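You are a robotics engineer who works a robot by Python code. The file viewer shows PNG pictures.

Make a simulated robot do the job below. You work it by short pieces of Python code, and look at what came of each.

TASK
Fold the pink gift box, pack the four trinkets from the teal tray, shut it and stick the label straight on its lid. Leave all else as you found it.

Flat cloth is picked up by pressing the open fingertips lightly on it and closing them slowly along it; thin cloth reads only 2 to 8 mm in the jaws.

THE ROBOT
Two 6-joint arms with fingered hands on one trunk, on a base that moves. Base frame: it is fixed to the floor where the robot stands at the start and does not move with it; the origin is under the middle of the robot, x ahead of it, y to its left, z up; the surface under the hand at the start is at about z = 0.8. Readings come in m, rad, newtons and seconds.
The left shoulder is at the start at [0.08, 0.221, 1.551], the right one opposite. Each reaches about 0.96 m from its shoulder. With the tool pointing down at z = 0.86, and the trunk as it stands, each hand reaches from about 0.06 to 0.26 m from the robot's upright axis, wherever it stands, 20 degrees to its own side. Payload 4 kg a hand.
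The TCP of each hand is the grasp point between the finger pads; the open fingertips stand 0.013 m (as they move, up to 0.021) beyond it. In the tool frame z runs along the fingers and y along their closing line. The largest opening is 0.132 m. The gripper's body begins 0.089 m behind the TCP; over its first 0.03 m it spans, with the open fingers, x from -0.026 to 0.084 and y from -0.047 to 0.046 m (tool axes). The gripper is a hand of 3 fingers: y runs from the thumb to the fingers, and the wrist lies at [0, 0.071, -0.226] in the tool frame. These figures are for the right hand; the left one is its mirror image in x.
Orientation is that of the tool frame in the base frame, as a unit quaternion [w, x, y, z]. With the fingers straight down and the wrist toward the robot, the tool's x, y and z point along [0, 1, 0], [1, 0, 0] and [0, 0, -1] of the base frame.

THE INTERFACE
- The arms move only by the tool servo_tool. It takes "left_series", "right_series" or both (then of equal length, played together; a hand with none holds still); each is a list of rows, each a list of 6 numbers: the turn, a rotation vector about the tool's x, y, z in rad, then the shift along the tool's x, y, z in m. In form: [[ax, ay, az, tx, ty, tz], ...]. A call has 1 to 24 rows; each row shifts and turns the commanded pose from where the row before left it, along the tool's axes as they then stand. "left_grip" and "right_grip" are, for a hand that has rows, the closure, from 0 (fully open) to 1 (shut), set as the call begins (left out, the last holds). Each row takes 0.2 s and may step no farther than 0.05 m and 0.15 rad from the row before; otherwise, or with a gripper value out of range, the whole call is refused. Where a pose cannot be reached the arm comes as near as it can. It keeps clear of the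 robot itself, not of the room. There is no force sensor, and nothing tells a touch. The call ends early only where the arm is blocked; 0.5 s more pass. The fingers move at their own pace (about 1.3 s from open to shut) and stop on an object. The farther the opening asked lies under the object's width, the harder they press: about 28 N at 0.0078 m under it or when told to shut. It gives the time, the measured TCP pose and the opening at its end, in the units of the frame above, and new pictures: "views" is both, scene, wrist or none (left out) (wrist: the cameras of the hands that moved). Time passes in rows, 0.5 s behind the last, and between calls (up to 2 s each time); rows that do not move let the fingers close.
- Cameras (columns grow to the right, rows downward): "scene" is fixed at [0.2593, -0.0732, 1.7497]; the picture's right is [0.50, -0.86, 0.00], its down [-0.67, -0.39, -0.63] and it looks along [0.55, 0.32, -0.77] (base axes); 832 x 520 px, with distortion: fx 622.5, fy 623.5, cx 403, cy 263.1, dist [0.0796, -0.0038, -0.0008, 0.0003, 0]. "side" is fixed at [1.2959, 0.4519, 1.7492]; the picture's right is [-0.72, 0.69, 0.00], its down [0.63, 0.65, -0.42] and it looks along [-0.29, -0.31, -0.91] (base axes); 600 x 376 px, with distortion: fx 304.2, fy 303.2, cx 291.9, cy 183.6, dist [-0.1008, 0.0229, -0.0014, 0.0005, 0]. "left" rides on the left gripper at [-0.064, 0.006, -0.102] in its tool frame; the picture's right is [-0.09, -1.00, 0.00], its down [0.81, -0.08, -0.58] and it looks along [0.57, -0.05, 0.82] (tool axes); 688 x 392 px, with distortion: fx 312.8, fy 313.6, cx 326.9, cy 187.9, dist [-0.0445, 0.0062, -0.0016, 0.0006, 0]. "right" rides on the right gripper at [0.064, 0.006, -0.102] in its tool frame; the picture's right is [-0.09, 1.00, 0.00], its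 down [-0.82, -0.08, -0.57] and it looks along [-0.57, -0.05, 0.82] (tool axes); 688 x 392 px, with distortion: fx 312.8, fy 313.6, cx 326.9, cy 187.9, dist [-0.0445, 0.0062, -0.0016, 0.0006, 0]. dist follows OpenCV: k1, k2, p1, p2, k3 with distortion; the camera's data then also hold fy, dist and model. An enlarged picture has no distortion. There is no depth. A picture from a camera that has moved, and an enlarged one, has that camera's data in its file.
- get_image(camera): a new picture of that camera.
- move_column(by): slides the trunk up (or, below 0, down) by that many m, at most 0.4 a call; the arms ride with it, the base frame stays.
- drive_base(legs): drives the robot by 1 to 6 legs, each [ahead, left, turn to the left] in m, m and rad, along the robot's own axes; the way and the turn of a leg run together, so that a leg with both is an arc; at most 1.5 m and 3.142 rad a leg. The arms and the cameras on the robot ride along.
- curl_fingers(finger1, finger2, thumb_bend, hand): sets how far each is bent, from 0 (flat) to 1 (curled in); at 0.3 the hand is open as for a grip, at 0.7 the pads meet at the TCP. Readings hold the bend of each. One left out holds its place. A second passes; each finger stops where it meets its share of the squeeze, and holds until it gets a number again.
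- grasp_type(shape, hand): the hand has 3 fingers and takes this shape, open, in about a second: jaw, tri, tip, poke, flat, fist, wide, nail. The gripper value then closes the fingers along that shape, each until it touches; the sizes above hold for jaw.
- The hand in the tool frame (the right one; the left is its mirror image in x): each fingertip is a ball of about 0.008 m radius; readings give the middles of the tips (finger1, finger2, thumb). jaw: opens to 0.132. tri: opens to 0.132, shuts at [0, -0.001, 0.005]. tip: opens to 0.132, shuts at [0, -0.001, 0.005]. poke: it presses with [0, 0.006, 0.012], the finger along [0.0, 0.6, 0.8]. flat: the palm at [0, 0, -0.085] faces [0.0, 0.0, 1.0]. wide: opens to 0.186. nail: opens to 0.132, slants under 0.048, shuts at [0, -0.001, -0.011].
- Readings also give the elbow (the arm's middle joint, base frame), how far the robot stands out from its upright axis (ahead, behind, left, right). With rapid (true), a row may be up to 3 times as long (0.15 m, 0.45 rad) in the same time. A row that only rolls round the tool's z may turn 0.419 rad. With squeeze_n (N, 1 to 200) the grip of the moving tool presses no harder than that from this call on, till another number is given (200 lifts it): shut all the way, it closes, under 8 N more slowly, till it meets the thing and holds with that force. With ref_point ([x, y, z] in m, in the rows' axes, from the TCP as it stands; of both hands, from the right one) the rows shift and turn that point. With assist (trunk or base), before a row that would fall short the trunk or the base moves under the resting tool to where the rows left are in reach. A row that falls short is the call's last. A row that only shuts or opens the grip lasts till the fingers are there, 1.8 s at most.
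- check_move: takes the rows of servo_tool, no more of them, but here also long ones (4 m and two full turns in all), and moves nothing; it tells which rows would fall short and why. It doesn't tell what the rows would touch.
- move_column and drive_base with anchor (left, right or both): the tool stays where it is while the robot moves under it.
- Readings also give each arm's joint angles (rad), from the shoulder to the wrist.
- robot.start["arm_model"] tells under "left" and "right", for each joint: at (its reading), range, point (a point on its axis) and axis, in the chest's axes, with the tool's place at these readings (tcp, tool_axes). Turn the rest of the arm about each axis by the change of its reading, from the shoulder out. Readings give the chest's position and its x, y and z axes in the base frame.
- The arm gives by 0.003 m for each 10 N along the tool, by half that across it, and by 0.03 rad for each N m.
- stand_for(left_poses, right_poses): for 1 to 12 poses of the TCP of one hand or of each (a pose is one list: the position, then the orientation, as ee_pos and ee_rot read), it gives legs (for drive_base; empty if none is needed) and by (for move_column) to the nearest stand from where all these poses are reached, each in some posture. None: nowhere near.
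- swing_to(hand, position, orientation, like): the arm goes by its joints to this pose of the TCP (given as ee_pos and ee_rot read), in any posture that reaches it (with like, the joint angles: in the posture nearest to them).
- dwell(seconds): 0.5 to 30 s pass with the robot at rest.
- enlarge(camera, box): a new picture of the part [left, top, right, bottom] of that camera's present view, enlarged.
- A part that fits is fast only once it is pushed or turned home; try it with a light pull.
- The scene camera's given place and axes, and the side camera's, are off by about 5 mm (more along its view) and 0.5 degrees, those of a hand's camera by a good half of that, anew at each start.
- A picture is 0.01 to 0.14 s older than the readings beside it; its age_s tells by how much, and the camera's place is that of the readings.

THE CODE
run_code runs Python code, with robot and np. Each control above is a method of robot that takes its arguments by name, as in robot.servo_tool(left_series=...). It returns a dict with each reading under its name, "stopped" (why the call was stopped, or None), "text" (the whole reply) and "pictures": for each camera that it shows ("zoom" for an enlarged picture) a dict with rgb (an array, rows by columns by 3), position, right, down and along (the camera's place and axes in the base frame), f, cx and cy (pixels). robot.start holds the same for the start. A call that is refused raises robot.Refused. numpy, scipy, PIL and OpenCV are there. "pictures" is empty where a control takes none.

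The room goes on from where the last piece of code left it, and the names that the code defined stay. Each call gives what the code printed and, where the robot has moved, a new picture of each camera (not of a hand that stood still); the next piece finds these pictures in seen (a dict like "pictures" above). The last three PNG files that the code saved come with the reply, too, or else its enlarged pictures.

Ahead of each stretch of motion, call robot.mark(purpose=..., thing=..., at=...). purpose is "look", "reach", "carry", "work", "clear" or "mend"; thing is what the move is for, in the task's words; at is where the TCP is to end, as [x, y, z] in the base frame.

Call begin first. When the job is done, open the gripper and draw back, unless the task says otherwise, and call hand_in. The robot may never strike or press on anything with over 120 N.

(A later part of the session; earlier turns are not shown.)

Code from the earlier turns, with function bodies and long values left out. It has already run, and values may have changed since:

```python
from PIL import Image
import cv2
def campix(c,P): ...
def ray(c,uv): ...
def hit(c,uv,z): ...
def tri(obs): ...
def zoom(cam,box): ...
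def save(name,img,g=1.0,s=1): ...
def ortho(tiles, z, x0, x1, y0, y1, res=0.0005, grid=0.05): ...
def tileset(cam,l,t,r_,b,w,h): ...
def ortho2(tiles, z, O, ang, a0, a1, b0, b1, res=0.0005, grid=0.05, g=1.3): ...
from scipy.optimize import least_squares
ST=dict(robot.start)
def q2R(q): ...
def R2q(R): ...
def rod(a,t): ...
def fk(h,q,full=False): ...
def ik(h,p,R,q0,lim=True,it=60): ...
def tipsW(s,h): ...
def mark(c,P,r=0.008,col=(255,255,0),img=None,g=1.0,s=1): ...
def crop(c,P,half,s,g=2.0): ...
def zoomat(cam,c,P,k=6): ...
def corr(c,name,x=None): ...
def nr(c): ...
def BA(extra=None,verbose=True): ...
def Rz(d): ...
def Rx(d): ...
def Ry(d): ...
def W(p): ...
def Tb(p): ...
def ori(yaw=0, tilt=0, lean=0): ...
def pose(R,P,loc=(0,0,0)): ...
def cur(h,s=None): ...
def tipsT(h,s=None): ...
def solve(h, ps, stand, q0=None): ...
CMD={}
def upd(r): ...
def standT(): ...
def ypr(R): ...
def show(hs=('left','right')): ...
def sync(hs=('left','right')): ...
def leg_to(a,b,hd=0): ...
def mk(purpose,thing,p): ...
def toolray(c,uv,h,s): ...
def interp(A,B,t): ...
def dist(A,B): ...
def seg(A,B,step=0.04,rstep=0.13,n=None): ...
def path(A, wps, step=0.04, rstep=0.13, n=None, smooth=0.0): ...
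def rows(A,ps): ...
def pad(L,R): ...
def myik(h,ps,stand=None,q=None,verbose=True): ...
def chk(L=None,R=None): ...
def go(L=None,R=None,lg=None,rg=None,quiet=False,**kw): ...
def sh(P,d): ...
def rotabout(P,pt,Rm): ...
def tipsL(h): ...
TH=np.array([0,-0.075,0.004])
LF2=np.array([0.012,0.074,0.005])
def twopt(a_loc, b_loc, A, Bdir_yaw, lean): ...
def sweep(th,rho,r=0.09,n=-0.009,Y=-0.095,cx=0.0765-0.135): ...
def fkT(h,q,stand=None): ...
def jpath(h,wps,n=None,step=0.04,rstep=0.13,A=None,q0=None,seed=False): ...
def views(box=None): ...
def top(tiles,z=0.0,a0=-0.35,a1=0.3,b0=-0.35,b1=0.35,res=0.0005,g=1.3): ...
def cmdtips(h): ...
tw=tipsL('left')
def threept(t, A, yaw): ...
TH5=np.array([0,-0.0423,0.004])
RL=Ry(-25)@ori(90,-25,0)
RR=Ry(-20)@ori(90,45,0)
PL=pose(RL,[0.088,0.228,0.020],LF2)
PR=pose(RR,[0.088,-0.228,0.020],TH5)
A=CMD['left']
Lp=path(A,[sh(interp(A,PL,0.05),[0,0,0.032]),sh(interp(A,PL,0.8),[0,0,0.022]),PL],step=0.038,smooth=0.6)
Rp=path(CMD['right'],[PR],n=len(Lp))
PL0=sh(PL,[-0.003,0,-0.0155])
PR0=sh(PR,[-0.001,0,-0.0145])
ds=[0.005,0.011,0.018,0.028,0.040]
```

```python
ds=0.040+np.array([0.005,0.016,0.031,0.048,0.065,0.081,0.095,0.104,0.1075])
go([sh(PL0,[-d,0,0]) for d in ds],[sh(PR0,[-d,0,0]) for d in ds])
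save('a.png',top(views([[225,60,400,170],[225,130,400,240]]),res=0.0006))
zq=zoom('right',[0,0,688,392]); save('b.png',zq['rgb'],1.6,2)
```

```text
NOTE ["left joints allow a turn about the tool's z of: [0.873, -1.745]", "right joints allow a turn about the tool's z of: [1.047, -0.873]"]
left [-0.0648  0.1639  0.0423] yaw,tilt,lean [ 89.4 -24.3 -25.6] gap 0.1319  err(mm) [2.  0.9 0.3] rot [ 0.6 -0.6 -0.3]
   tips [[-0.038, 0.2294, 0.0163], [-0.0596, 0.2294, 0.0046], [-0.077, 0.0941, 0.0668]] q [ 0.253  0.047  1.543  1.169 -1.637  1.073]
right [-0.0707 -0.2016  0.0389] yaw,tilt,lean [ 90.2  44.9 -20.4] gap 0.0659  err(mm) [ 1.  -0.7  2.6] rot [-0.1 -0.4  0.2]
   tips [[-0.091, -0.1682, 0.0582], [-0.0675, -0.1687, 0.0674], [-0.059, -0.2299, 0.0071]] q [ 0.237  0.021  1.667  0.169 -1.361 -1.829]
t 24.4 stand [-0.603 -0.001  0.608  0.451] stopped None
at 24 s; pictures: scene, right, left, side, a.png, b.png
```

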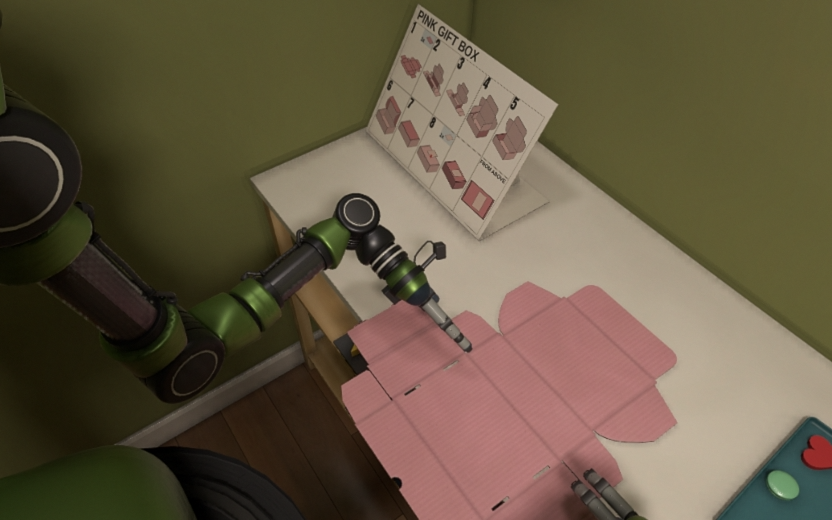

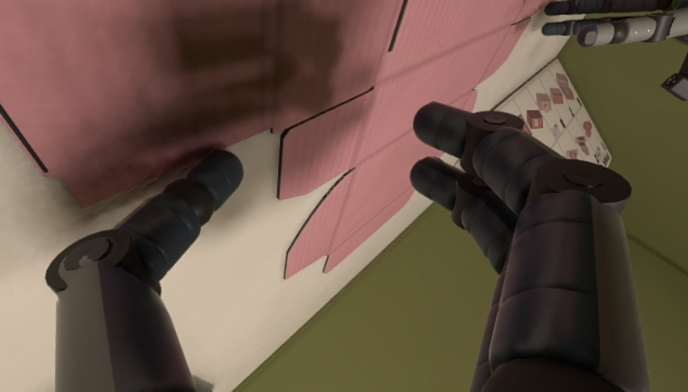

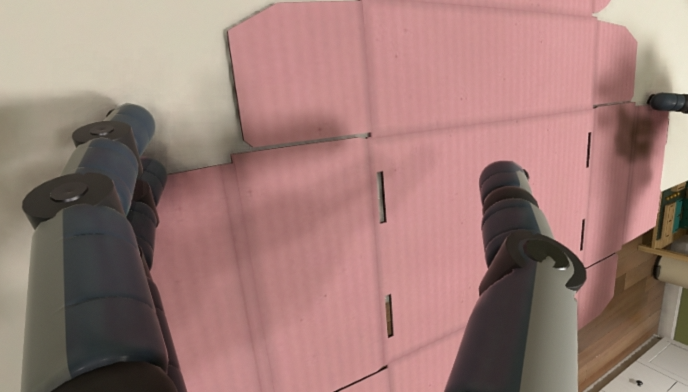

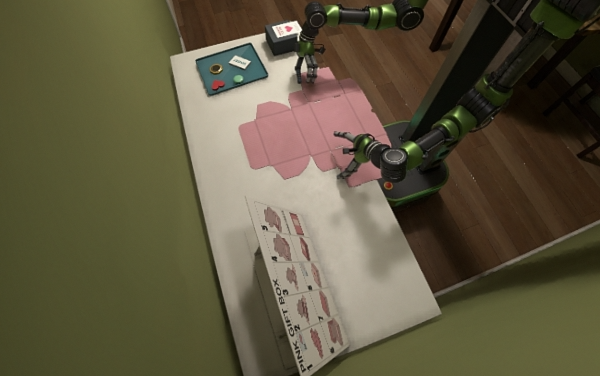

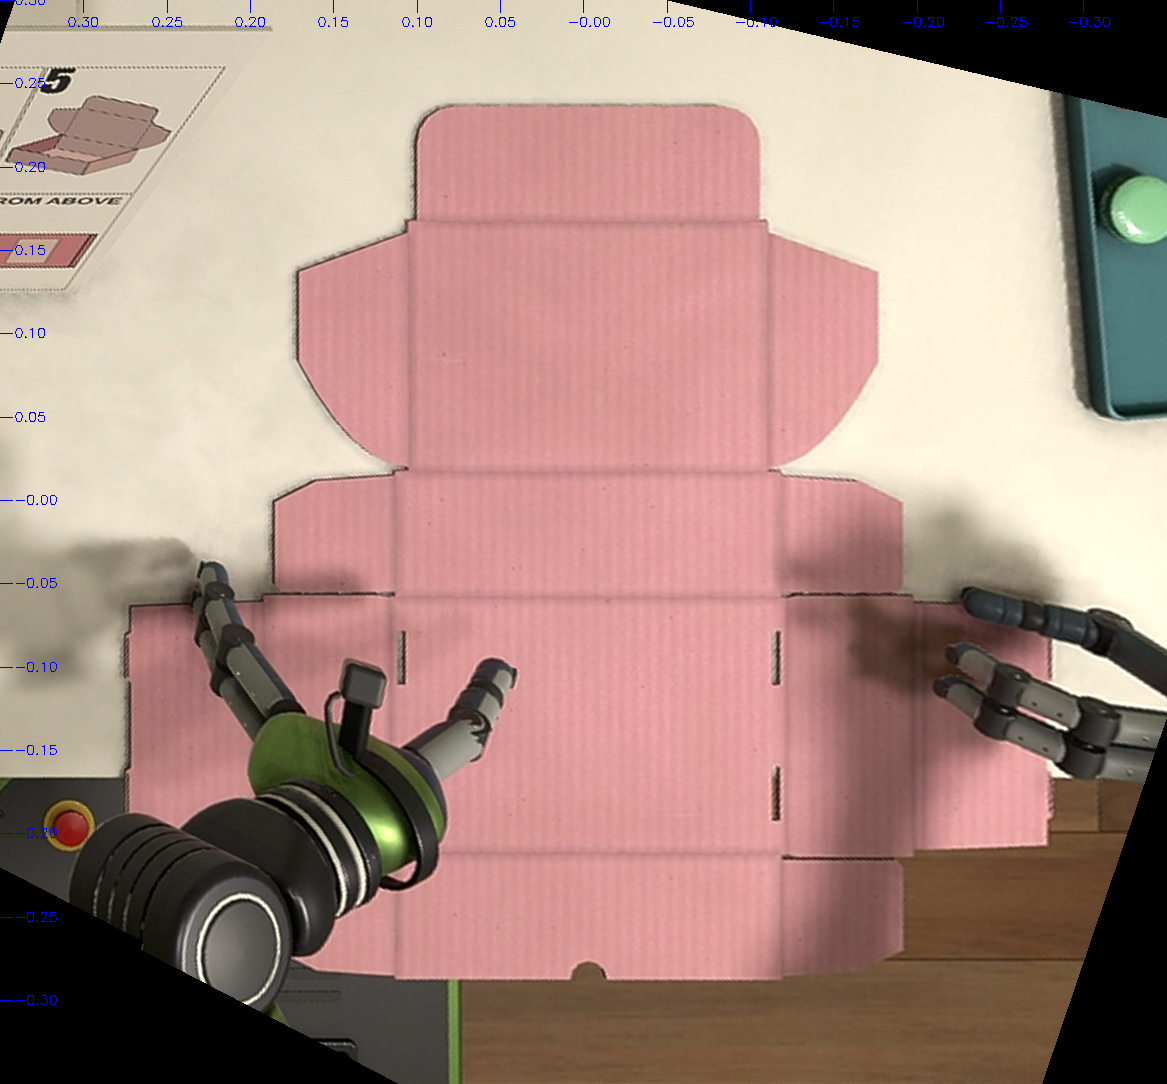

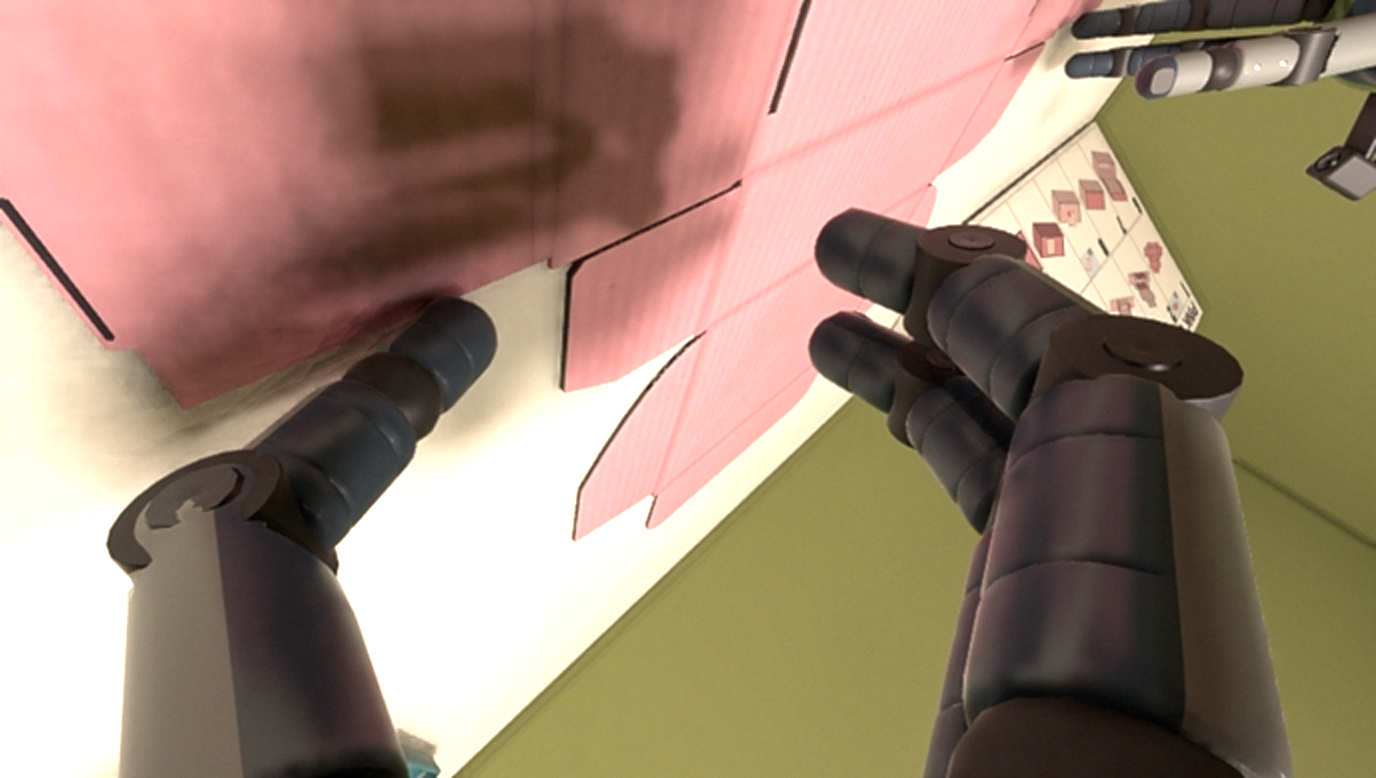

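```python
BX=np.array([-0.1355,-0.003,0.0])
EDGE=-0.1665
H1=twopt(LF2,TH,BX+[0.021,0.092,0.0075],57+180,-40)
H1p=sh(H1,[-0.001,-0.001,-0.004])
A=CMD['left']
Lp=path(A,[sh(interp(A,H1,0.1),[0.003,0,0.02]),sh(interp(A,H1,0.9),[0,0,0.022]),sh(H1,[0,0,0.005])],step=0.03,smooth=0.7)+[H1p]
Rw=pose(ori(90,72,0),[0.030,-0.215,0.028],TH5)
B=CMD['right']
Rp=path(B,[sh(interp(B,Rw,0.15),[0,0,0.015]),Rw],n=len(Lp),smooth=0.7)
saw=[rotabout(H1p,[EDGE,0,-0.003],Ry(-t)) for t in [2,6,10,13.5,15]]
chk(Lp+saw,Rp)
print([np.round((P[0]+tipsL('left')@P[1].T)[1:,2],4).tolist() for P in Lp+saw])
mk('reach','pink gift box',H1p[0])
go(Lp,Rp)
mk('work','pink gift box',saw[-1][0])
go(saw)
zq=zoom('right',[100,0,500,392]); save('b.png',zq['rgb'],1.6,2)
```

```text
left 13 rows; ik err 0.0000 margin,row,joint (np.float64(0.37), 0, 4) max dq 0.08 q end [-0.25 -0.32  1.77  0.92 -1.11  0.48]
right 13 rows; ik err 0.0000 margin,row,joint (np.float64(0.46), 4, 4) max dq 0.26 q end [ 0.32  0.68  0.59  0.53 -1.48 -1.98]
left_series max step 0.026 turn 0.099
right_series max step 0.019 turn 0.073
every row is in reach
[[0.0193, 0.0766], [0.0234, 0.0724], [0.024, 0.0636], [0.025, 0.0546], [0.0263, 0.0454], [0.0243, 0.0332], [0.0117, 0.0125], [0.0027, 0.0035], [0.0045, 0.0025], [0.0081, 0.0004], [0.0116, -0.0018], [0.0146, -0.0037], [0.0159, -0.0045]]
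NOTE ["left joints allow a turn about the tool's z of: [4.363, -1.745]", "right joints allow a turn about the tool's z of: [0.175, -1.047]"]
left [-0.1533  0.0238  0.0145] yaw,tilt,lean [ 50.9   4.1 -40.6] gap 0.1329  err(mm) [ 1.5 -0.5  3.7] rot [-0.5 -0.4 -0.2]
   tips [[-0.0996, 0.0759, 0.0231], [-0.1135, 0.0883, 0.0075], [-0.1952, -0.038, 0.0074]] q [-0.209 -0.227  1.78   0.895 -1.358  0.745]
right [ 0.0311 -0.2072  0.0696] yaw,tilt,lean [90.2 72.   0.1] gap 0.0655  err(mm) [ 1.1 -1.4  0.1] rot [-0.   0.1  0.2]
   tips [[0.0189, -0.1888, 0.1073], [0.0441, -0.1895, 0.1074], [0.0316, -0.2167, 0.0291]] q [ 0.316  0.672  0.623  0.529 -1.497 -1.981]
t 26.7 stand [-0.603 -0.002  0.608  0.565] stopped None
NOTE ["left joints allow a turn about the tool's z of: [4.363, -1.571]"]
left [-0.1565  0.0255  0.0182] yaw,tilt,lean [ 40.5  18.8 -51.3] gap 0.1316  err(mm) [2.3 1.2 4.8] rot [-0.6 -0.1 -0.1]
   tips [[-0.1069, 0.0779, 0.04], [-0.1171, 0.089, 0.0205], [-0.1959, -0.0364, 0.0009]] q [-0.243 -0.332  1.792  0.93  -1.117  0.482]
t 28.4 stand [-0.602 -0.001  0.608  0.451] stopped None
at 28 s; pictures: scene, right, left, side, b.png
```

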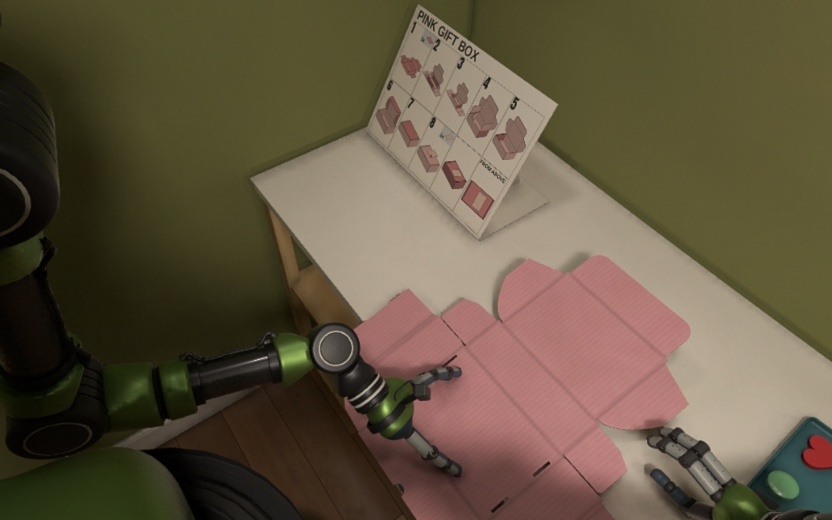

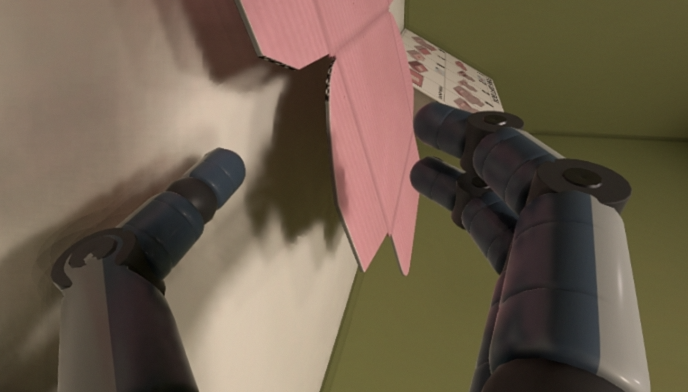

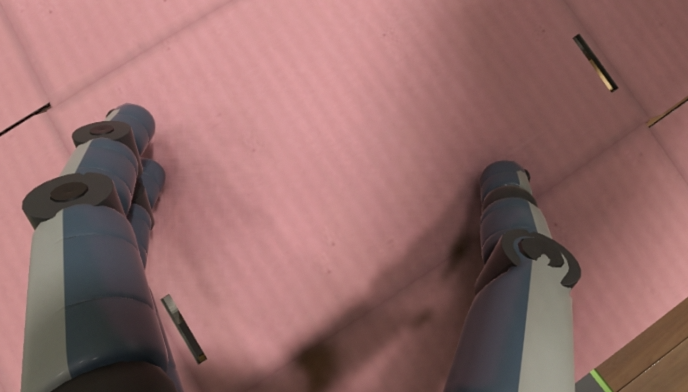

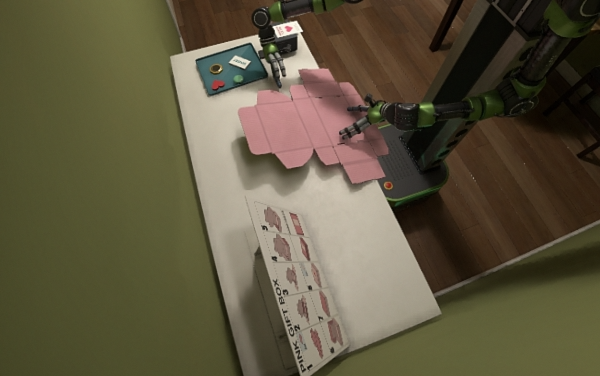

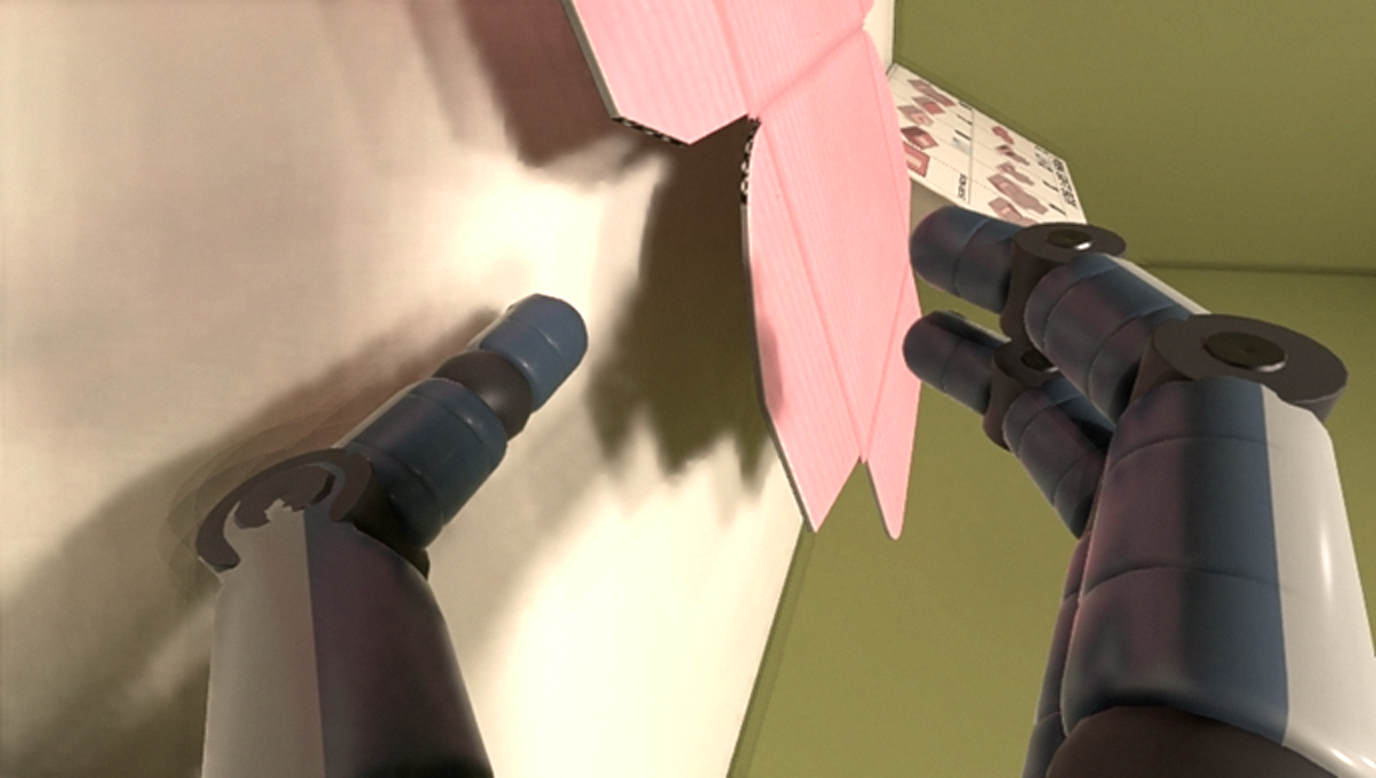

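```python
PAN={}
def addp(n,par,poly,hp=None,ax=None): PAN[n]=dict(par=par,poly=np.array([[x,y,0.] for x,y in poly]),hp=None if hp is None else np.array([hp[0],hp[1],-0.00075]),ax=None if ax is None else np.array(ax,float))
addp('base',None,[(-.0765,-.1175),(-.0765,.1175),(.0765,.1175),(.0765,-.1175)])
addp('F','base',[(-.0765,-.1158),(-.0765,.1158),(-.152,.1158),(-.152,.011),(-.143,.006),(-.143,-.006),(-.152,-.011),(-.152,-.1158)],(-.0765,0),(0,1,0))
addp('B','base',[(.0765,-.1158),(.0765,.1158),(.152,.1158),(.152,-.1158)],(.0765,0),(0,-1,0))
addp('lid','B',[(.152,-.1082),(.152,.1082),(.302,.1082),(.302,-.1082)],(.1515,0),(0,-1,0))
addp('tuck','lid',[(.302,-.103),(.302,.103),(.350,.103),(.3645,.097),(.371,.081),(.371,-.081),(.3645,-.097),(.350,-.103)],(.3015,0),(0,-1,0))
for s,n in[(1,'L'),(-1,'R')]:
    ear=[(.080,.1158),(.080,.185),(.083,.188),(.133,.188),(.1465,.162),(.150,.1158)]
    addp('eF'+n,'F',[(-x,s*y) for x,y in ear],(0,s*.1145),(s,0,0))
    addp('eB'+n,'B',[(x,s*y) for x,y in ear],(0,s*.1145),(s,0,0))
    addp('fl'+n,'lid',[(x,s*y) for x,y in[(.1522,.1082),(.155,.118),(.161,.130),(.171,.143),(.19,.158),(.2175,.174),(.2715,.174),(.295,.1082)]],(0,s*.1075),(s,0,0))
    addp('o'+n,'base',[(-.078,s*.1175),(-.078,s*.1945),(.078,s*.1945),(.078,s*.1175)],(0,s*.1175),(s,0,0))
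    addp('s'+n,'o'+n,[(-.074,s*.1945),(-.074,s*.2005),(.074,s*.2005),(.074,s*.1945)],(0,s*.194),(s,0,0))
    addp('i'+n,'s'+n,[(-.074,s*.2005),(-.071,s*.274),(.071,s*.274),(.074,s*.2005)],(0,s*.2003),(s,0,0))
BOX=dict(x=-0.1355,y=-0.003,z=0.0,yaw=0.,pitch=0.,roll=0.); BOX.update({k:0. for k in PAN if k!='base'})
def frames(B):
    T={}
    for n,p in PAN.items():
        if p['par'] is None: T[n]=(np.array([B['x'],B['y'],B['z']]),Rz(B['yaw'])@Ry(-B['pitch'])@Rx(B['roll']))
        else:
            t,R=T[p['par']]; Rh=rod(p['ax'],np.radians(B[n])); T[n]=(t+R@(p['hp']-Rh@p['hp']),R@Rh)
    return T
def bp(n,X,Y,Z=0,B=None,**kw):
    B=dict(B or BOX); B.update(kw); t,R=frames(B)[n]; return t+R@np.array([X,Y,Z],float)
def polys(B):
    T=frames(B); return {n:T[n][0]+PAN[n]['poly']@T[n][1].T for n in PAN}
from matplotlib.path import Path as MPath
def hidden(B,P,eye,own):
    T=frames(B); hid=np.zeros(len(P),bool)
    for n,(t,R) in T.items():
        a=(P-t)@R; e=(eye-t)@R; den=a[:,2]-e[2]; den[np.abs(den)<1e-9]=1e-9
        s=-e[2]/den; I=e+(a-e)*s[:,None]
        L=np.linalg.norm(a-e,axis=1)
        hid|=(s>0)&((1-s)*L>0.002)&(own!=n)&MPath(PAN[n]['poly'][:,:2]).contains_points(I[:,:2])
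    return hid
def samples(sp=0.006,free_only=True):
    S=[]
    for n,p in PAN.items():
        V=p['poly']
        for a,b in zip(V,np.roll(V,-1,0)):
            L=np.linalg.norm(b-a); k=max(1,int(L/sp))
            for i in range(k):
                q=a+(b-a)*(i+.5)/k; d=(b-a)/L; nn=np.array([d[1],-d[0],0])
                ins=sum(any(MPath(pp['poly'][:,:2]).contains_point((q+sg*nn*0.0006)[:2]) for pp in PAN.values()) for sg in(1,-1))
                S.append((n,q,d,ins==2))
    return np.array([s[0] for s in S]),np.array([s[1] for s in S]),np.array([s[2] for s in S]),np.array([s[3] for s in S])
SN,SQ,SD,SC=samples()
def sampW(B,idx=None,dz=0):
    T=frames(B); P=np.zeros_like(SQ); D=np.zeros_like(SQ)
    for n,(t,R) in T.items():
        m=SN==n; P[m]=t+(SQ[m]+[0,0,dz])@R.T; D[m]=SD[m]@R.T
    return P,D
def overlay(c,B=None,g=1.4,s=1.5,tips=True):
    B=B or BOX; im=mark(c,np.zeros((0,3)),g=g,s=s) if False else cv2.resize(np.clip(c['rgb']*float(g),0,255).astype(np.uint8),None,fx=s,fy=s,interpolation=cv2.INTER_CUBIC)
    P,D=sampW(B); hid=hidden(B,P,Tb(c['position']),SN); Pw=W(P)
    ok=((Pw-c['position'])@c['along']>0.3*np.linalg.norm(Pw-c['position'],axis=1))&~hid
    for uv,cr in zip(campix(c,Pw[ok]),SC[ok]):
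        uv=(uv+.5)*s-.5
        if np.abs(uv).max()<5000: cv2.circle(im,(int(uv[0]*16),int(uv[1]*16)),20,(0,200,255) if cr else (0,255,0),-1,cv2.LINE_AA,4)
    return im
def pinkness(rgb):
    f=rgb.astype(np.float32)+6; r,g,b=f[...,0],f[...,1],f[...,2]
    return np.clip((r+b*0.8-1.8*g)/(r+g+b)*6+0.0,-0.2,1.0)
def fitedges(cams,keys,B=None,sched=(14,9,6,4,3),pts=(),prior=None,verbose=True):
    B=dict(B or BOX); B0=dict(B)
    PK=[cv2.GaussianBlur(pinkness(c['rgb']),(0,0),1.0) for c in cams]
    GR=[cv2.GaussianBlur(np.log(c['rgb'].astype(np.float32).mean(2)+8),(0,0),0.9) for c in cams]
    sc=np.array([0.001 if k in 'xyz' else 1.0 for k in keys])
    for rad in sched:
        M=[]; P,D=sampW(B,dz=-0.0005)
        for c,pk,gr in zip(cams,PK,GR):
            Pw=W(P); dep=(Pw-c['position'])@c['along']
            ok=~hidden(B,P,Tb(c['position']),SN)&(dep>0.03)
            uv=campix(c,Pw); t=campix(c,W(P+D*0.001))-uv; t/=np.linalg.norm(t,axis=1)[:,None]+1e-9; nn=np.stack([t[:,1],-t[:,0]],1)
            h,w=pk.shape; mmpx=c['f']/np.maximum(dep,0.03)*0.001
            ok&=(uv[:,0]>5)&(uv[:,0]<w-6)&(uv[:,1]>5)&(uv[:,1]<h-6)
            idx=[];tg=[];wt=[]
            for i in np.where(ok)[0]:
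                R_=max(3,rad*mmpx[i]); ss=np.arange(-R_-3,R_+3.01,0.5); q=(uv[i]+ss[:,None]*nn[i]).astype(np.float32)
                if q.min()<0 or q[:,0].max()>w-1 or q[:,1].max()>h-1: continue
                a=cv2.remap(pk,q[None,:,0],q[None,:,1],cv2.INTER_LINEAR)[0]; b=cv2.remap(gr,q[None,:,0],q[None,:,1],cv2.INTER_LINEAR)[0]
                e=(np.abs(a[6:]-a[:-6])*1.5+np.minimum(np.abs(b[6:]-b[:-6]),0.3))*(np.maximum(a[6:],a[:-6])>0.3); s2=ss[3:-3]
                j=np.argmax(e*np.exp(-(s2/R_)**2*0.7))
                if e[j]>0.12: idx.append(i); tg.append(uv[i]+s2[j]*nn[i]); wt.append(1/mmpx[i])
            if idx: M.append((c,np.array(idx),np.array(tg),nn[idx],np.array(wt)))
        def res(x):
            Bx=dict(B); Bx.update(zip(keys,x*sc)); P,_=sampW(Bx,dz=-0.0005); r=[]
            for c,idx,tg,nn,wt in M: r.append(((campix(c,W(P[idx]))-tg)*nn).sum(1)*wt)
            T=frames(Bx)
            for c,uv,n,X,Y in pts:
                p=W(T[n][0]+T[n][1]@[X,Y,0]); r.append((campix(c,p)[0]-uv)*((p-c['position'])@c['along'])/c['f']*1000*2)
            r.append((x-np.array([B0[k] for k in keys])/sc)*0.02)
            return np.concatenate(r)
        s=least_squares(res,np.array([B[k] for k in keys])/sc,loss='cauchy',f_scale=max(0.8,rad/4),diff_step=None,max_nfev=15)
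        B.update(zip(keys,s.x*sc))
    if verbose: print({k:round(float(B[k]),4 if k in 'xyz' else 1) for k in keys},'n',[len(m[1]) for m in M],'med',round(float(np.median(np.abs(s.fun))),2))
    return B
def fitpts(pts,keys,B=None):
    B=dict(B or BOX); sc=np.array([0.001 if k in 'xyz' else 1.0 for k in keys]); x0=np.array([B[k] for k in keys])/sc
    def res(x):
        Bx=dict(B); Bx.update(zip(keys,x*sc)); T=frames(Bx); r=[]
        for c,uv,n,X,Y in pts:
            p=W(T[n][0]+T[n][1]@[X,Y,0]); r.append((campix(c,p)[0]-uv)*((p-c['position'])@c['along'])/c['f']*1000)
        return np.r_[np.concatenate(r),(x-x0)*0.01]
    s=least_squares(res,x0,loss='soft_l1'); B.update(zip(keys,s.x*sc))
    print({k:round(float(B[k]),4 if k in 'xyz' else 1) for k in keys},'res mm',np.round(s.fun[:2*len(pts)],1)); return B
def grab(side=(225,50,415,205),scene=(330,230,730,520),hands=('left','right')):
    C={'side':corr(zoom('side',side),'side'),'scene':corr(zoom('scene',scene),'scene')}
    for h in hands: C[h]=corr(robot.get_image(camera=h)['pictures'][h],h)
    return C
def sheet(C,B=None,name='a.png',ov=True,g=1.4):
    ims=[cv2.resize(overlay(c,B,g=g,s=900/c['rgb'].shape[1]) if ov else np.clip(c['rgb']*g,0,255).astype(np.uint8),(900,int(900*c['rgb'].shape[0]/c['rgb'].shape[1])),interpolation=cv2.INTER_CUBIC) for c in C.values()]
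    if len(ims)%2: ims.append(np.zeros_like(ims[0]))
    R=[]
    for a,b in zip(ims[::2],ims[1::2]):
        h=max(a.shape[0],b.shape[0]); R.append(np.hstack([np.pad(x,((0,h-x.shape[0]),(0,0),(0,0))) for x in(a,b)]))
    Image.fromarray(np.vstack(R)).save(name)
C=grab()
BOX.update(pitch=14.,z=0.008,x=-0.137,B=-2.)
BOX=fitedges(list(C.values()),['x','y','z','yaw','pitch','roll','B','lid','tuck','F','oL','oR'])
sheet(C)
```

```text
Traceback (most recent call last):
  File "code30", line 28, in <module>
    from matplotlib.path import Path as MPath
ModuleNotFoundError: No module named 'matplotlib'
at 28 s; pictures: none, as the robot has not moved
```

```python
def inpoly(V,P):
    P=np.atleast_2d(P); x,y=P[:,0],P[:,1]; c=np.zeros(len(P),bool)
    for a,b in zip(V,np.roll(V,-1,0)):
        if a[1]==b[1]: continue
        c^=((a[1]>y)!=(b[1]>y))&(x<(b[0]-a[0])*(y-a[1])/(b[1]-a[1])+a[0])
    return c
def hidden(B,P,eye,own):
    T=frames(B); hid=np.zeros(len(P),bool)
    for n,(t,R) in T.items():
        a=(P-t)@R; e=(eye-t)@R; den=a[:,2]-e[2]; den[np.abs(den)<1e-9]=1e-9
        s=-e[2]/den; I=e+(a-e)*s[:,None]
        L=np.linalg.norm(a-e,axis=1)
        hid|=(s>0)&((1-s)*L>0.003)&(own!=n)&inpoly(PAN[n]['poly'],I)
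    return hid
def samples(sp=0.006):
    S=[]
    for n,p in PAN.items():
        V=p['poly']
        for a,b in zip(V,np.roll(V,-1,0)):
            L=np.linalg.norm(b-a); k=max(1,int(L/sp))
            for i in range(k):
                q=a+(b-a)*(i+.5)/k; d=(b-a)/L; nn=np.array([d[1],-d[0],0])
                ins=sum(any(inpoly(pp['poly'],q+sg*nn*0.0006)[0] for pp in PAN.values()) for sg in(1,-1))
                S.append((n,q,d,ins==2))
    return np.array([s[0] for s in S]),np.array([s[1] for s in S]),np.array([s[2] for s in S]),np.array([s[3] for s in S])
SN,SQ,SD,SC=samples()
SM={n:SN==n for n in PAN}
def sampW(B,dz=0):
    T=frames(B); P=np.zeros_like(SQ); D=np.zeros_like(SQ)
    for n,(t,R) in T.items():
        m=SM[n]; P[m]=t+(SQ[m]+[0,0,dz])@R.T; D[m]=SD[m]@R.T
    return P,D
def overlay(c,B=None,g=1.4,s=1.5):
    B=B or BOX; im=cv2.resize(np.clip(c['rgb']*float(g),0,255).astype(np.uint8),None,fx=s,fy=s,interpolation=cv2.INTER_CUBIC)
    P,D=sampW(B,-0.0005); hid=hidden(B,P,Tb(c['position']),SN); Pw=W(P)
    ok=((Pw-c['position'])@c['along']>0.5*np.linalg.norm(Pw-c['position'],axis=1))&~hid
    for uv,cr in zip(campix(c,Pw[ok]),SC[ok]):
        uv=(uv+.5)*s-.5
        if np.abs(uv).max()<5000: cv2.circle(im,(int(uv[0]*16),int(uv[1]*16)),18,(0,200,255) if cr else (0,255,0),-1,cv2.LINE_AA,4)
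    return im
def pinkness(rgb):
    f=rgb.astype(np.float32)+6; r,g,b=f[...,0],f[...,1],f[...,2]
    return np.clip((r+b*0.8-1.8*g)/(r+g+b)*6,-0.2,1.0)
def fitedges(cams,keys,B=None,sched=(10,7,5,3,3),pts=(),verbose=True):
    B=dict(B or BOX); B0=dict(B)
    PK=[cv2.GaussianBlur(pinkness(c['rgb']),(0,0),1.0) for c in cams]
    GR=[cv2.GaussianBlur(np.log(c['rgb'].astype(np.float32).mean(2)+8),(0,0),0.9) for c in cams]
    sc=np.array([0.001 if k in ('x','y','z') else 1.0 for k in keys])
    for rad in sched:
        M=[]; P,D=sampW(B,dz=-0.0005)
        flat=np.zeros(len(P),bool)
        T=frames(B)
        for c,pk,gr in zip(cams,PK,GR):
            Pw=W(P); dep=(Pw-c['position'])@c['along']
            ok=~hidden(B,P,Tb(c['position']),SN)&(dep>0.03)&(dep>0.5*np.linalg.norm(Pw-c['position'],axis=1))
            uv=campix(c,Pw); t=campix(c,W(P+D*0.001))-uv; t/=np.linalg.norm(t,axis=1)[:,None]+1e-9; nn=np.stack([t[:,1],-t[:,0]],1)
            h,w=pk.shape; mmpx=c['f']/np.maximum(dep,0.03)*0.001
            ok&=(uv[:,0]>5)&(uv[:,0]<w-6)&(uv[:,1]>5)&(uv[:,1]<h-6)
            idx=[];tg=[];wt=[]
            for i in np.where(ok)[0]:
                R_=max(3,rad*mmpx[i]); ss=np.arange(-R_-3,R_+3.01,0.5); q=(uv[i]+ss[:,None]*nn[i]).astype(np.float32)
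                if q.min()<0 or q[:,0].max()>w-1 or q[:,1].max()>h-1: continue
                qx=np.ascontiguousarray(q[None,:,0]);qy=np.ascontiguousarray(q[None,:,1])
                a=cv2.remap(pk,qx,qy,cv2.INTER_LINEAR)[0]; b=cv2.remap(gr,qx,qy,cv2.INTER_LINEAR)[0]
                e=(np.abs(a[6:]-a[:-6])*1.5+np.minimum(np.abs(b[6:]-b[:-6]),0.3))*(np.maximum(a[6:],a[:-6])>0.3); s2=ss[3:-3]
                j=np.argmax(e*np.exp(-(s2/R_)**2*0.7))
                if e[j]>0.14: idx.append(i); tg.append(uv[i]+s2[j]*nn[i]); wt.append(1/mmpx[i])
            if idx: M.append((c,np.array(idx),np.array(tg),nn[idx],np.array(wt)))
        def res(x):
            Bx=dict(B); Bx.update(zip(keys,x*sc)); P,_=sampW(Bx,dz=-0.0005); r=[]
            for c,idx,tg,nn,wt in M: r.append(((campix(c,W(P[idx]))-tg)*nn).sum(1)*wt)
            T=frames(Bx)
            for c,uv,n,X,Y in pts:
                p=W(T[n][0]+T[n][1]@[X,Y,0]); r+=[(campix(c,p)[0]-uv)*((p-c['position'])@c['along'])/c['f']*1000]*5
            r.append((x-np.array([B0[k] for k in keys])/sc)*0.05)
            return np.concatenate(r)
        s=least_squares(res,np.array([B[k] for k in keys])/sc,loss='cauchy',f_scale=max(1.0,rad/3),max_nfev=12)
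        B.update(zip(keys,s.x*sc))
    if verbose: print({k:round(float(B[k]),4 if k in ('x','y','z') else 1) for k in keys},'n',[len(m[1]) for m in M],'med',round(float(np.median(np.abs(s.fun))),2))
    return B
def fitpts(pts,keys,B=None):
    B=dict(B or BOX); sc=np.array([0.001 if k in ('x','y','z') else 1.0 for k in keys]); x0=np.array([B[k] for k in keys])/sc
    def res(x):
        Bx=dict(B); Bx.update(zip(keys,x*sc)); T=frames(Bx); r=[]
        for c,uv,n,X,Y in pts:
            p=W(T[n][0]+T[n][1]@[X,Y,0]); r.append((campix(c,p)[0]-uv)*((p-c['position'])@c['along'])/c['f']*1000)
        return np.r_[np.concatenate(r),(x-x0)*0.01]
    s=least_squares(res,x0,loss='soft_l1'); B.update(zip(keys,s.x*sc))
    print({k:round(float(B[k]),4 if k in ('x','y','z') else 1) for k in keys},'res mm',np.round(s.fun[:2*len(pts)],1)); return B
def grab(side=(225,55,425,195),scene=(320,240,740,520),hands=('left','right')):
    C={'side':corr(zoom('side',side),'side'),'scene':corr(zoom('scene',scene),'scene')}
    for h in hands: C[h]=corr(robot.get_image(camera=h)['pictures'][h],h)
    return C
def sheet(C,B=None,name='a.png',ov=True,g=1.4):
    ims=[cv2.resize(overlay(c,B,g=g,s=900/c['rgb'].shape[1]) if ov else np.clip(c['rgb']*g,0,255).astype(np.uint8),(900,int(900*c['rgb'].shape[0]/c['rgb'].shape[1])),interpolation=cv2.INTER_CUBIC) for c in C.values()]
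    if len(ims)%2: ims.append(np.zeros_like(ims[0]))
    R=[]
    for a,b in zip(ims[::2],ims[1::2]):
        h=max(a.shape[0],b.shape[0]); R.append(np.hstack([np.pad(x,((0,h-x.shape[0]),(0,0),(0,0))) for x in(a,b)]))
    Image.fromarray(np.vstack(R)).save(name)
C=grab()
BOX.update(pitch=14.,z=0.008,x=-0.137,B=-2.)
import time; t0=time.time()
BOX=fitedges(list(C.values()),['x','y','z','yaw','pitch','roll','B','lid','tuck','F','oL','oR'])
print(time.time()-t0)
sheet(C)
```

```text
{'x': -0.1367, 'y': -0.0016, 'z': 0.01, 'yaw': 0.1, 'pitch': 13.2, 'roll': -0.3, 'B': 1.3, 'lid': -0.3, 'tuck': -1.6, 'F': -1.9, 'oL': 0.2, 'oR': 0.9} n [725, 440, 81, 178] med 0.68
3.557417154312134
at 28 s; pictures: a.png
```

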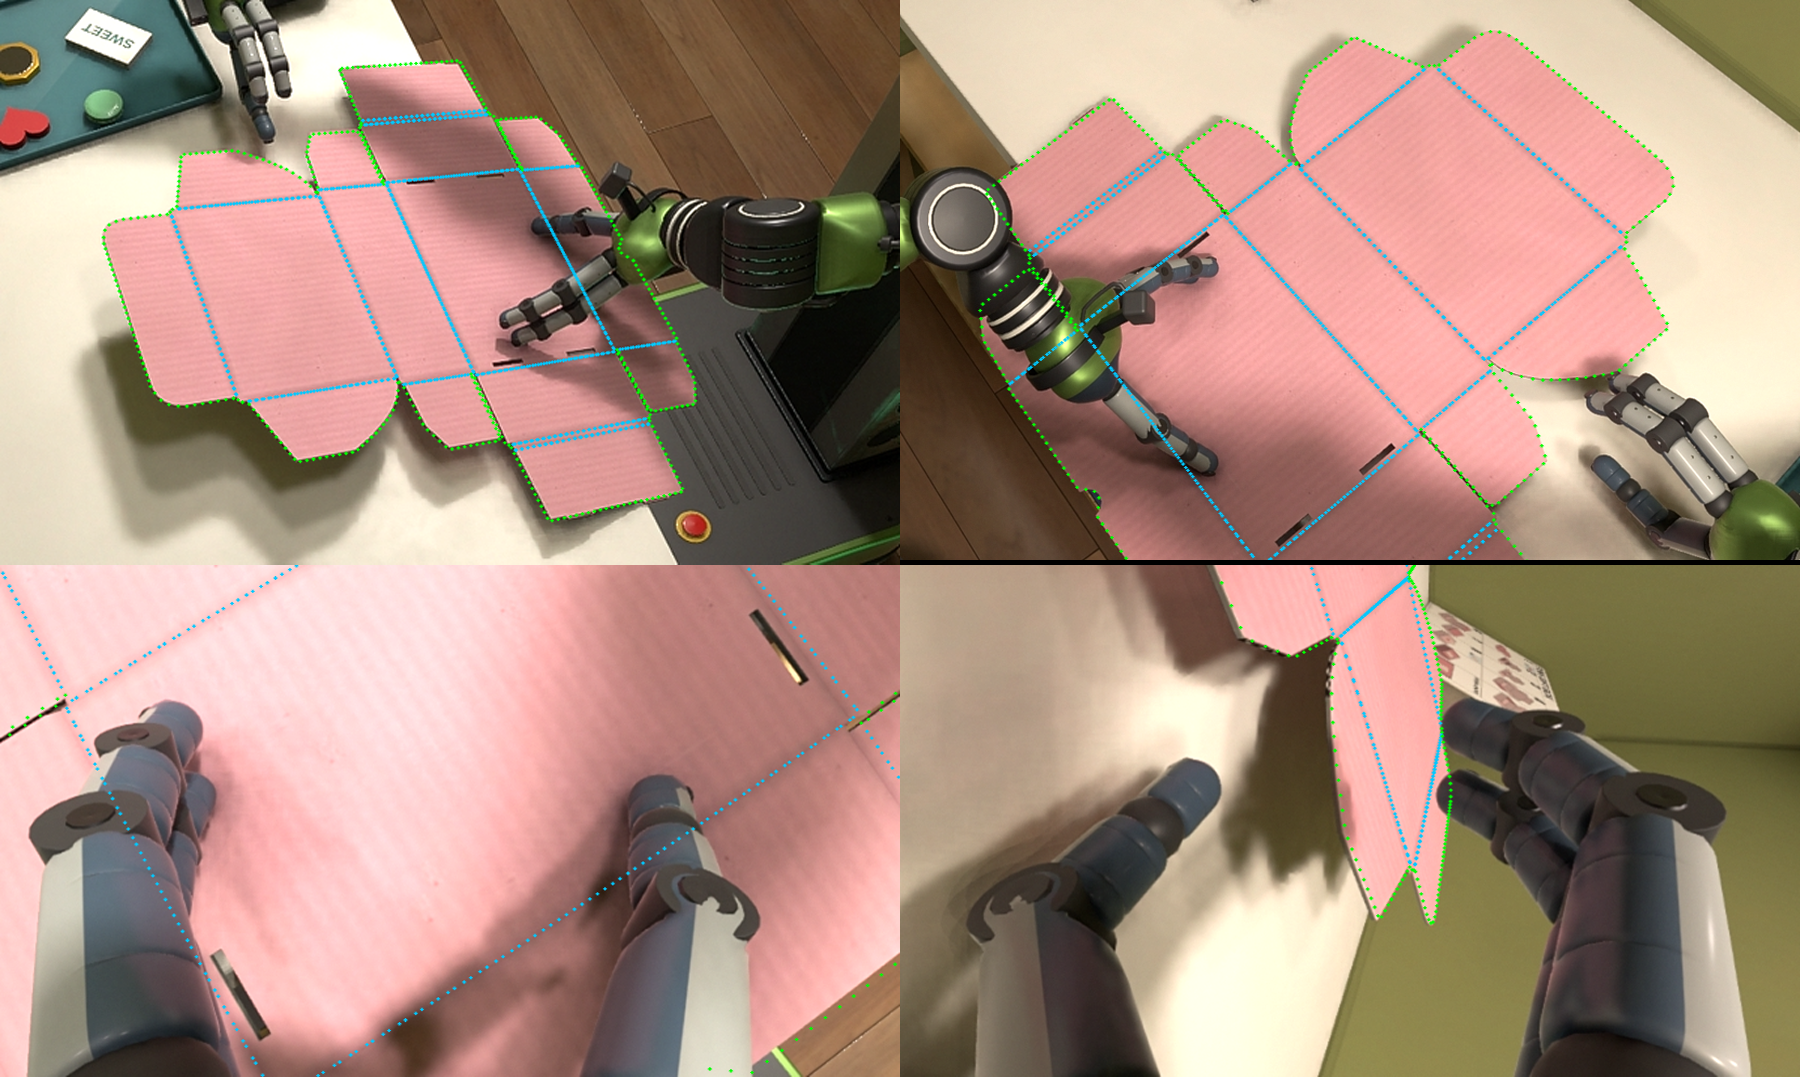

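```python
def sweep(th,rho,r=0.088,n=-0.0115,Y=-0.094,cx=-0.059):
    t=np.radians(th)
    return pose(Ry(-rho)@ori(90,85,0),[cx+r*np.cos(t)-n*np.sin(t),Y,r*np.sin(t)+n*np.cos(t)-0.001],TH5)
print(bp('lid',0.165,-0.092))
Rin=sweep(35,8); print(Rin[0]+Rin[1]@TH5)
Rin0=pose(ori(90,85,0),[0.024,-0.094,0.036],TH5)
Rp=path(CMD['right'],[sh(Rin0,[0.003,-0.06,-0.006]),Rin0],step=0.03,smooth=0.7)
H3=twopt(LF2,TH,BX+[0.024,0.092,0.007],90+180,-55)
H3t=rotabout(H3,[EDGE,0,-0.003],Ry(-11.5))
A=CMD['left']; f2=A[0]+A[1]@LF2
mid=interp(A,H3t,0.5); mid=pose(Rx(-4)@mid[1],[ -0.1155,0.089,0.019],LF2)
m1=interp(A,H3t,0.1); m1=pose(Rx(-3)@m1[1],[ -0.1165,0.089,0.018],LF2)
H3p=sh(H3,[0,0,-0.007])
Lp=path(A,[m1,mid,sh(H3t,[0,0,0.002])],step=0.02,rstep=0.12,smooth=0.5)+path(H3t,[H3p],n=4)
SW=[sweep(t,(t-25)*0.75) for t in np.arange(40,109,8.5)]
chk(Lp,None); myik('right',Rp+SW)
for P in Lp: print(np.round((P[0]+tipsL('left')@P[1].T)[1:],4).tolist())
for P in SW: print(P[0]+P[1]@TH5,P[0]+P[1]@[0.012,0.042,0.005],P[0]+P[1]@[0.07,0.006,-0.116])
print(H3[0]+H3[1]@[-0.07,0.006,-0.116])
```

```text
[ 0.0236 -0.0931  0.0501]
[ 0.0197 -0.094   0.0401]
left 10 rows; ik err 0.0000 margin,row,joint (np.float64(0.8), 2, 1) max dq 0.21 q end [-0.54 -0.26  1.66  0.64 -0.42  1.21]
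left_series max step 0.009 turn 0.105
every row is in reach
right 13 rows; ik err 0.0000 margin,row,joint (np.float64(0.2), 1, 2) max dq 0.33 q end [ 0.27 -0.07  1.51  1.26 -1.1  -2.76]
[[-0.1172, 0.0889, 0.0177], [-0.1865, -0.0427, 0.0047]]
[[-0.1164, 0.0892, 0.0184], [-0.1735, -0.0485, 0.0099]]
[[-0.116, 0.089, 0.0187], [-0.1598, -0.0537, 0.0144]]
[[-0.1156, 0.0892, 0.0191], [-0.1453, -0.0572, 0.0168]]
[[-0.1153, 0.0892, 0.0194], [-0.1302, -0.0594, 0.0182]]
[[-0.115, 0.0885, 0.0194], [-0.115, -0.0608, 0.0198]]
[[-0.1142, 0.0885, 0.013], [-0.1142, -0.0608, 0.0134]]
[[-0.1134, 0.0885, 0.0086], [-0.1135, -0.0608, 0.0089]]
[[-0.1127, 0.0885, 0.0041], [-0.1127, -0.0608, 0.0045]]
[[-0.1119, 0.0885, -0.0002], [-0.1119, -0.0608, 0.0001]]
[ 0.0158 -0.094   0.0468] [-0.0123 -0.0857  0.1267] [-0.0643 -0.2093  0.0905]
[ 0.0079 -0.094   0.0573] [-0.0289 -0.0857  0.1336] [-0.0765 -0.2093  0.0919]
[-0.0014 -0.094   0.0665] [-0.0465 -0.0857  0.1383] [-0.0892 -0.2093  0.0916]
[-0.012  -0.094   0.0743] [-0.0648 -0.0857  0.1406] [-0.1021 -0.2093  0.0894]
[-0.0237 -0.094   0.0804] [-0.0835 -0.0857  0.1405] [-0.1148 -0.2093  0.0855]
[-0.0361 -0.094   0.0847] [-0.1022 -0.0857  0.1378] [-0.1272 -0.2093  0.0796]
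[-0.049  -0.094   0.0872] [-0.1206 -0.0857  0.1325] [-0.139  -0.2093  0.072 ]
[-0.0622 -0.094   0.0877] [-0.1384 -0.0857  0.1248] [-0.1499 -0.2093  0.0626]
[-0.0753 -0.094   0.0862] [-0.1551 -0.0857  0.1147] [-0.1597 -0.2093  0.0516]
[-0.1671  0.0138  0.1383]
at 28 s; pictures: scene, side
```

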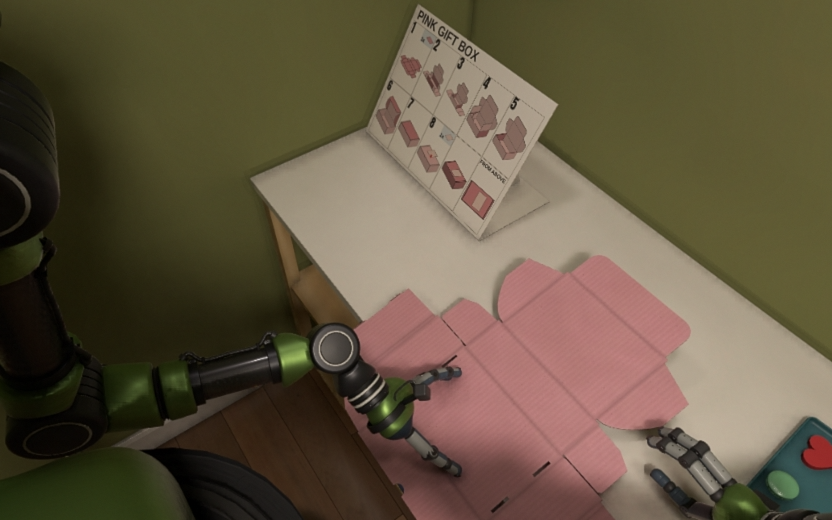

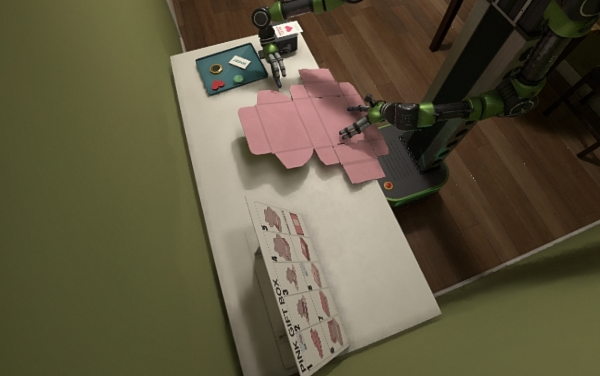

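```python
mid=interp(A,H3t,0.5); mid=pose(Rx(-6)@mid[1],[ -0.1155,0.089,0.018],LF2)
m1=interp(A,H3t,0.1); m1=pose(Rx(-4)@m1[1],[ -0.1165,0.089,0.0175],LF2)
Lp=path(A,[m1,mid,sh(H3t,[0,0,0.002])],step=0.02,rstep=0.12,smooth=0.5)+path(H3t,[H3p],n=4)
mk('reach','back wall of the pink gift box',Rin0[0])
go(None,Rp)
mk('work','pink gift box',H3p[0])
go(Lp)
C=grab()
BOX.update(pitch=0.,z=0.0,x=-0.136,B=28.,roll=0)
BOX=fitedges(list(C.values()),['x','y','z','yaw','pitch','roll','B','lid','F','flR','eBR'],sched=(20,14,10,6,3,3))
sheet(C); show()
```

```text
NOTE ["right joints allow a turn about the tool's z of: [0.175, -1.047]"]
right [ 0.0227 -0.0936  0.0804] yaw,tilt,lean [90.  84.9  0. ] gap 0.0658  err(mm) [-1.3  0.7  1.9] rot [-0.1  0.  -0. ]
   tips [[0.0105, -0.0841, 0.1212], [0.0357, -0.0848, 0.1212], [0.0231, -0.0938, 0.0388]] q [ 0.171  0.599  0.641  0.777 -1.449 -1.92 ]
t 29.8 stand [-0.602 -0.001  0.608  0.451] stopped None
NOTE ["left joints allow a turn about the tool's z of: [5.585, -0.349]"]
left [-0.1114  0.0127  0.0152] yaw,tilt,lean [ 82.7   5.8 -56.2] gap 0.1328  err(mm) [ 0.4 -1.5  7.7] rot [-0.8 -1.1 -0.2]
   tips [[-0.0976, 0.0859, 0.0271], [-0.1114, 0.0897, 0.0069], [-0.1111, -0.0624, 0.0087]] q [-0.543 -0.274  1.684  0.648 -0.412  1.197]
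t 32.4 stand [-0.602 -0.001  0.608  0.565] stopped None
{'x': -0.1338, 'y': -0.0016, 'z': 0.0026, 'yaw': 0.5, 'pitch': -1.5, 'roll': -0.2, 'B': 31.3, 'lid': 0.9, 'F': -2.8, 'flR': 2.0, 'eBR': -0.5} n [716, 430, 65, 168] med 0.7
left [-0.1114  0.0127  0.0152] yaw,tilt,lean [ 82.7   5.8 -56.2] gap 0.1328  err(mm) [ 0.4 -1.5  7.7] rot [-0.8 -1.1 -0.2]
   tips [[-0.0976, 0.0859, 0.0271], [-0.1114, 0.0897, 0.0069], [-0.1111, -0.0624, 0.0087]] q [-0.543 -0.274  1.684  0.648 -0.412  1.197]
right [ 0.0236 -0.094   0.0793] yaw,tilt,lean [90.  84.9  0. ] gap 0.0664  err(mm) [-0.4  0.3  0.8] rot [-0.1  0.  -0. ]
   tips [[0.0115, -0.0846, 0.1201], [0.0367, -0.0853, 0.1201], [0.0236, -0.0933, 0.0363]] q [ 0.171  0.599  0.637  0.778 -1.447 -1.923]
t 32.4 stand [-0.602 -0.001  0.608  0.565] stopped None
at 32 s; pictures: scene, right, left, side, a.png
```

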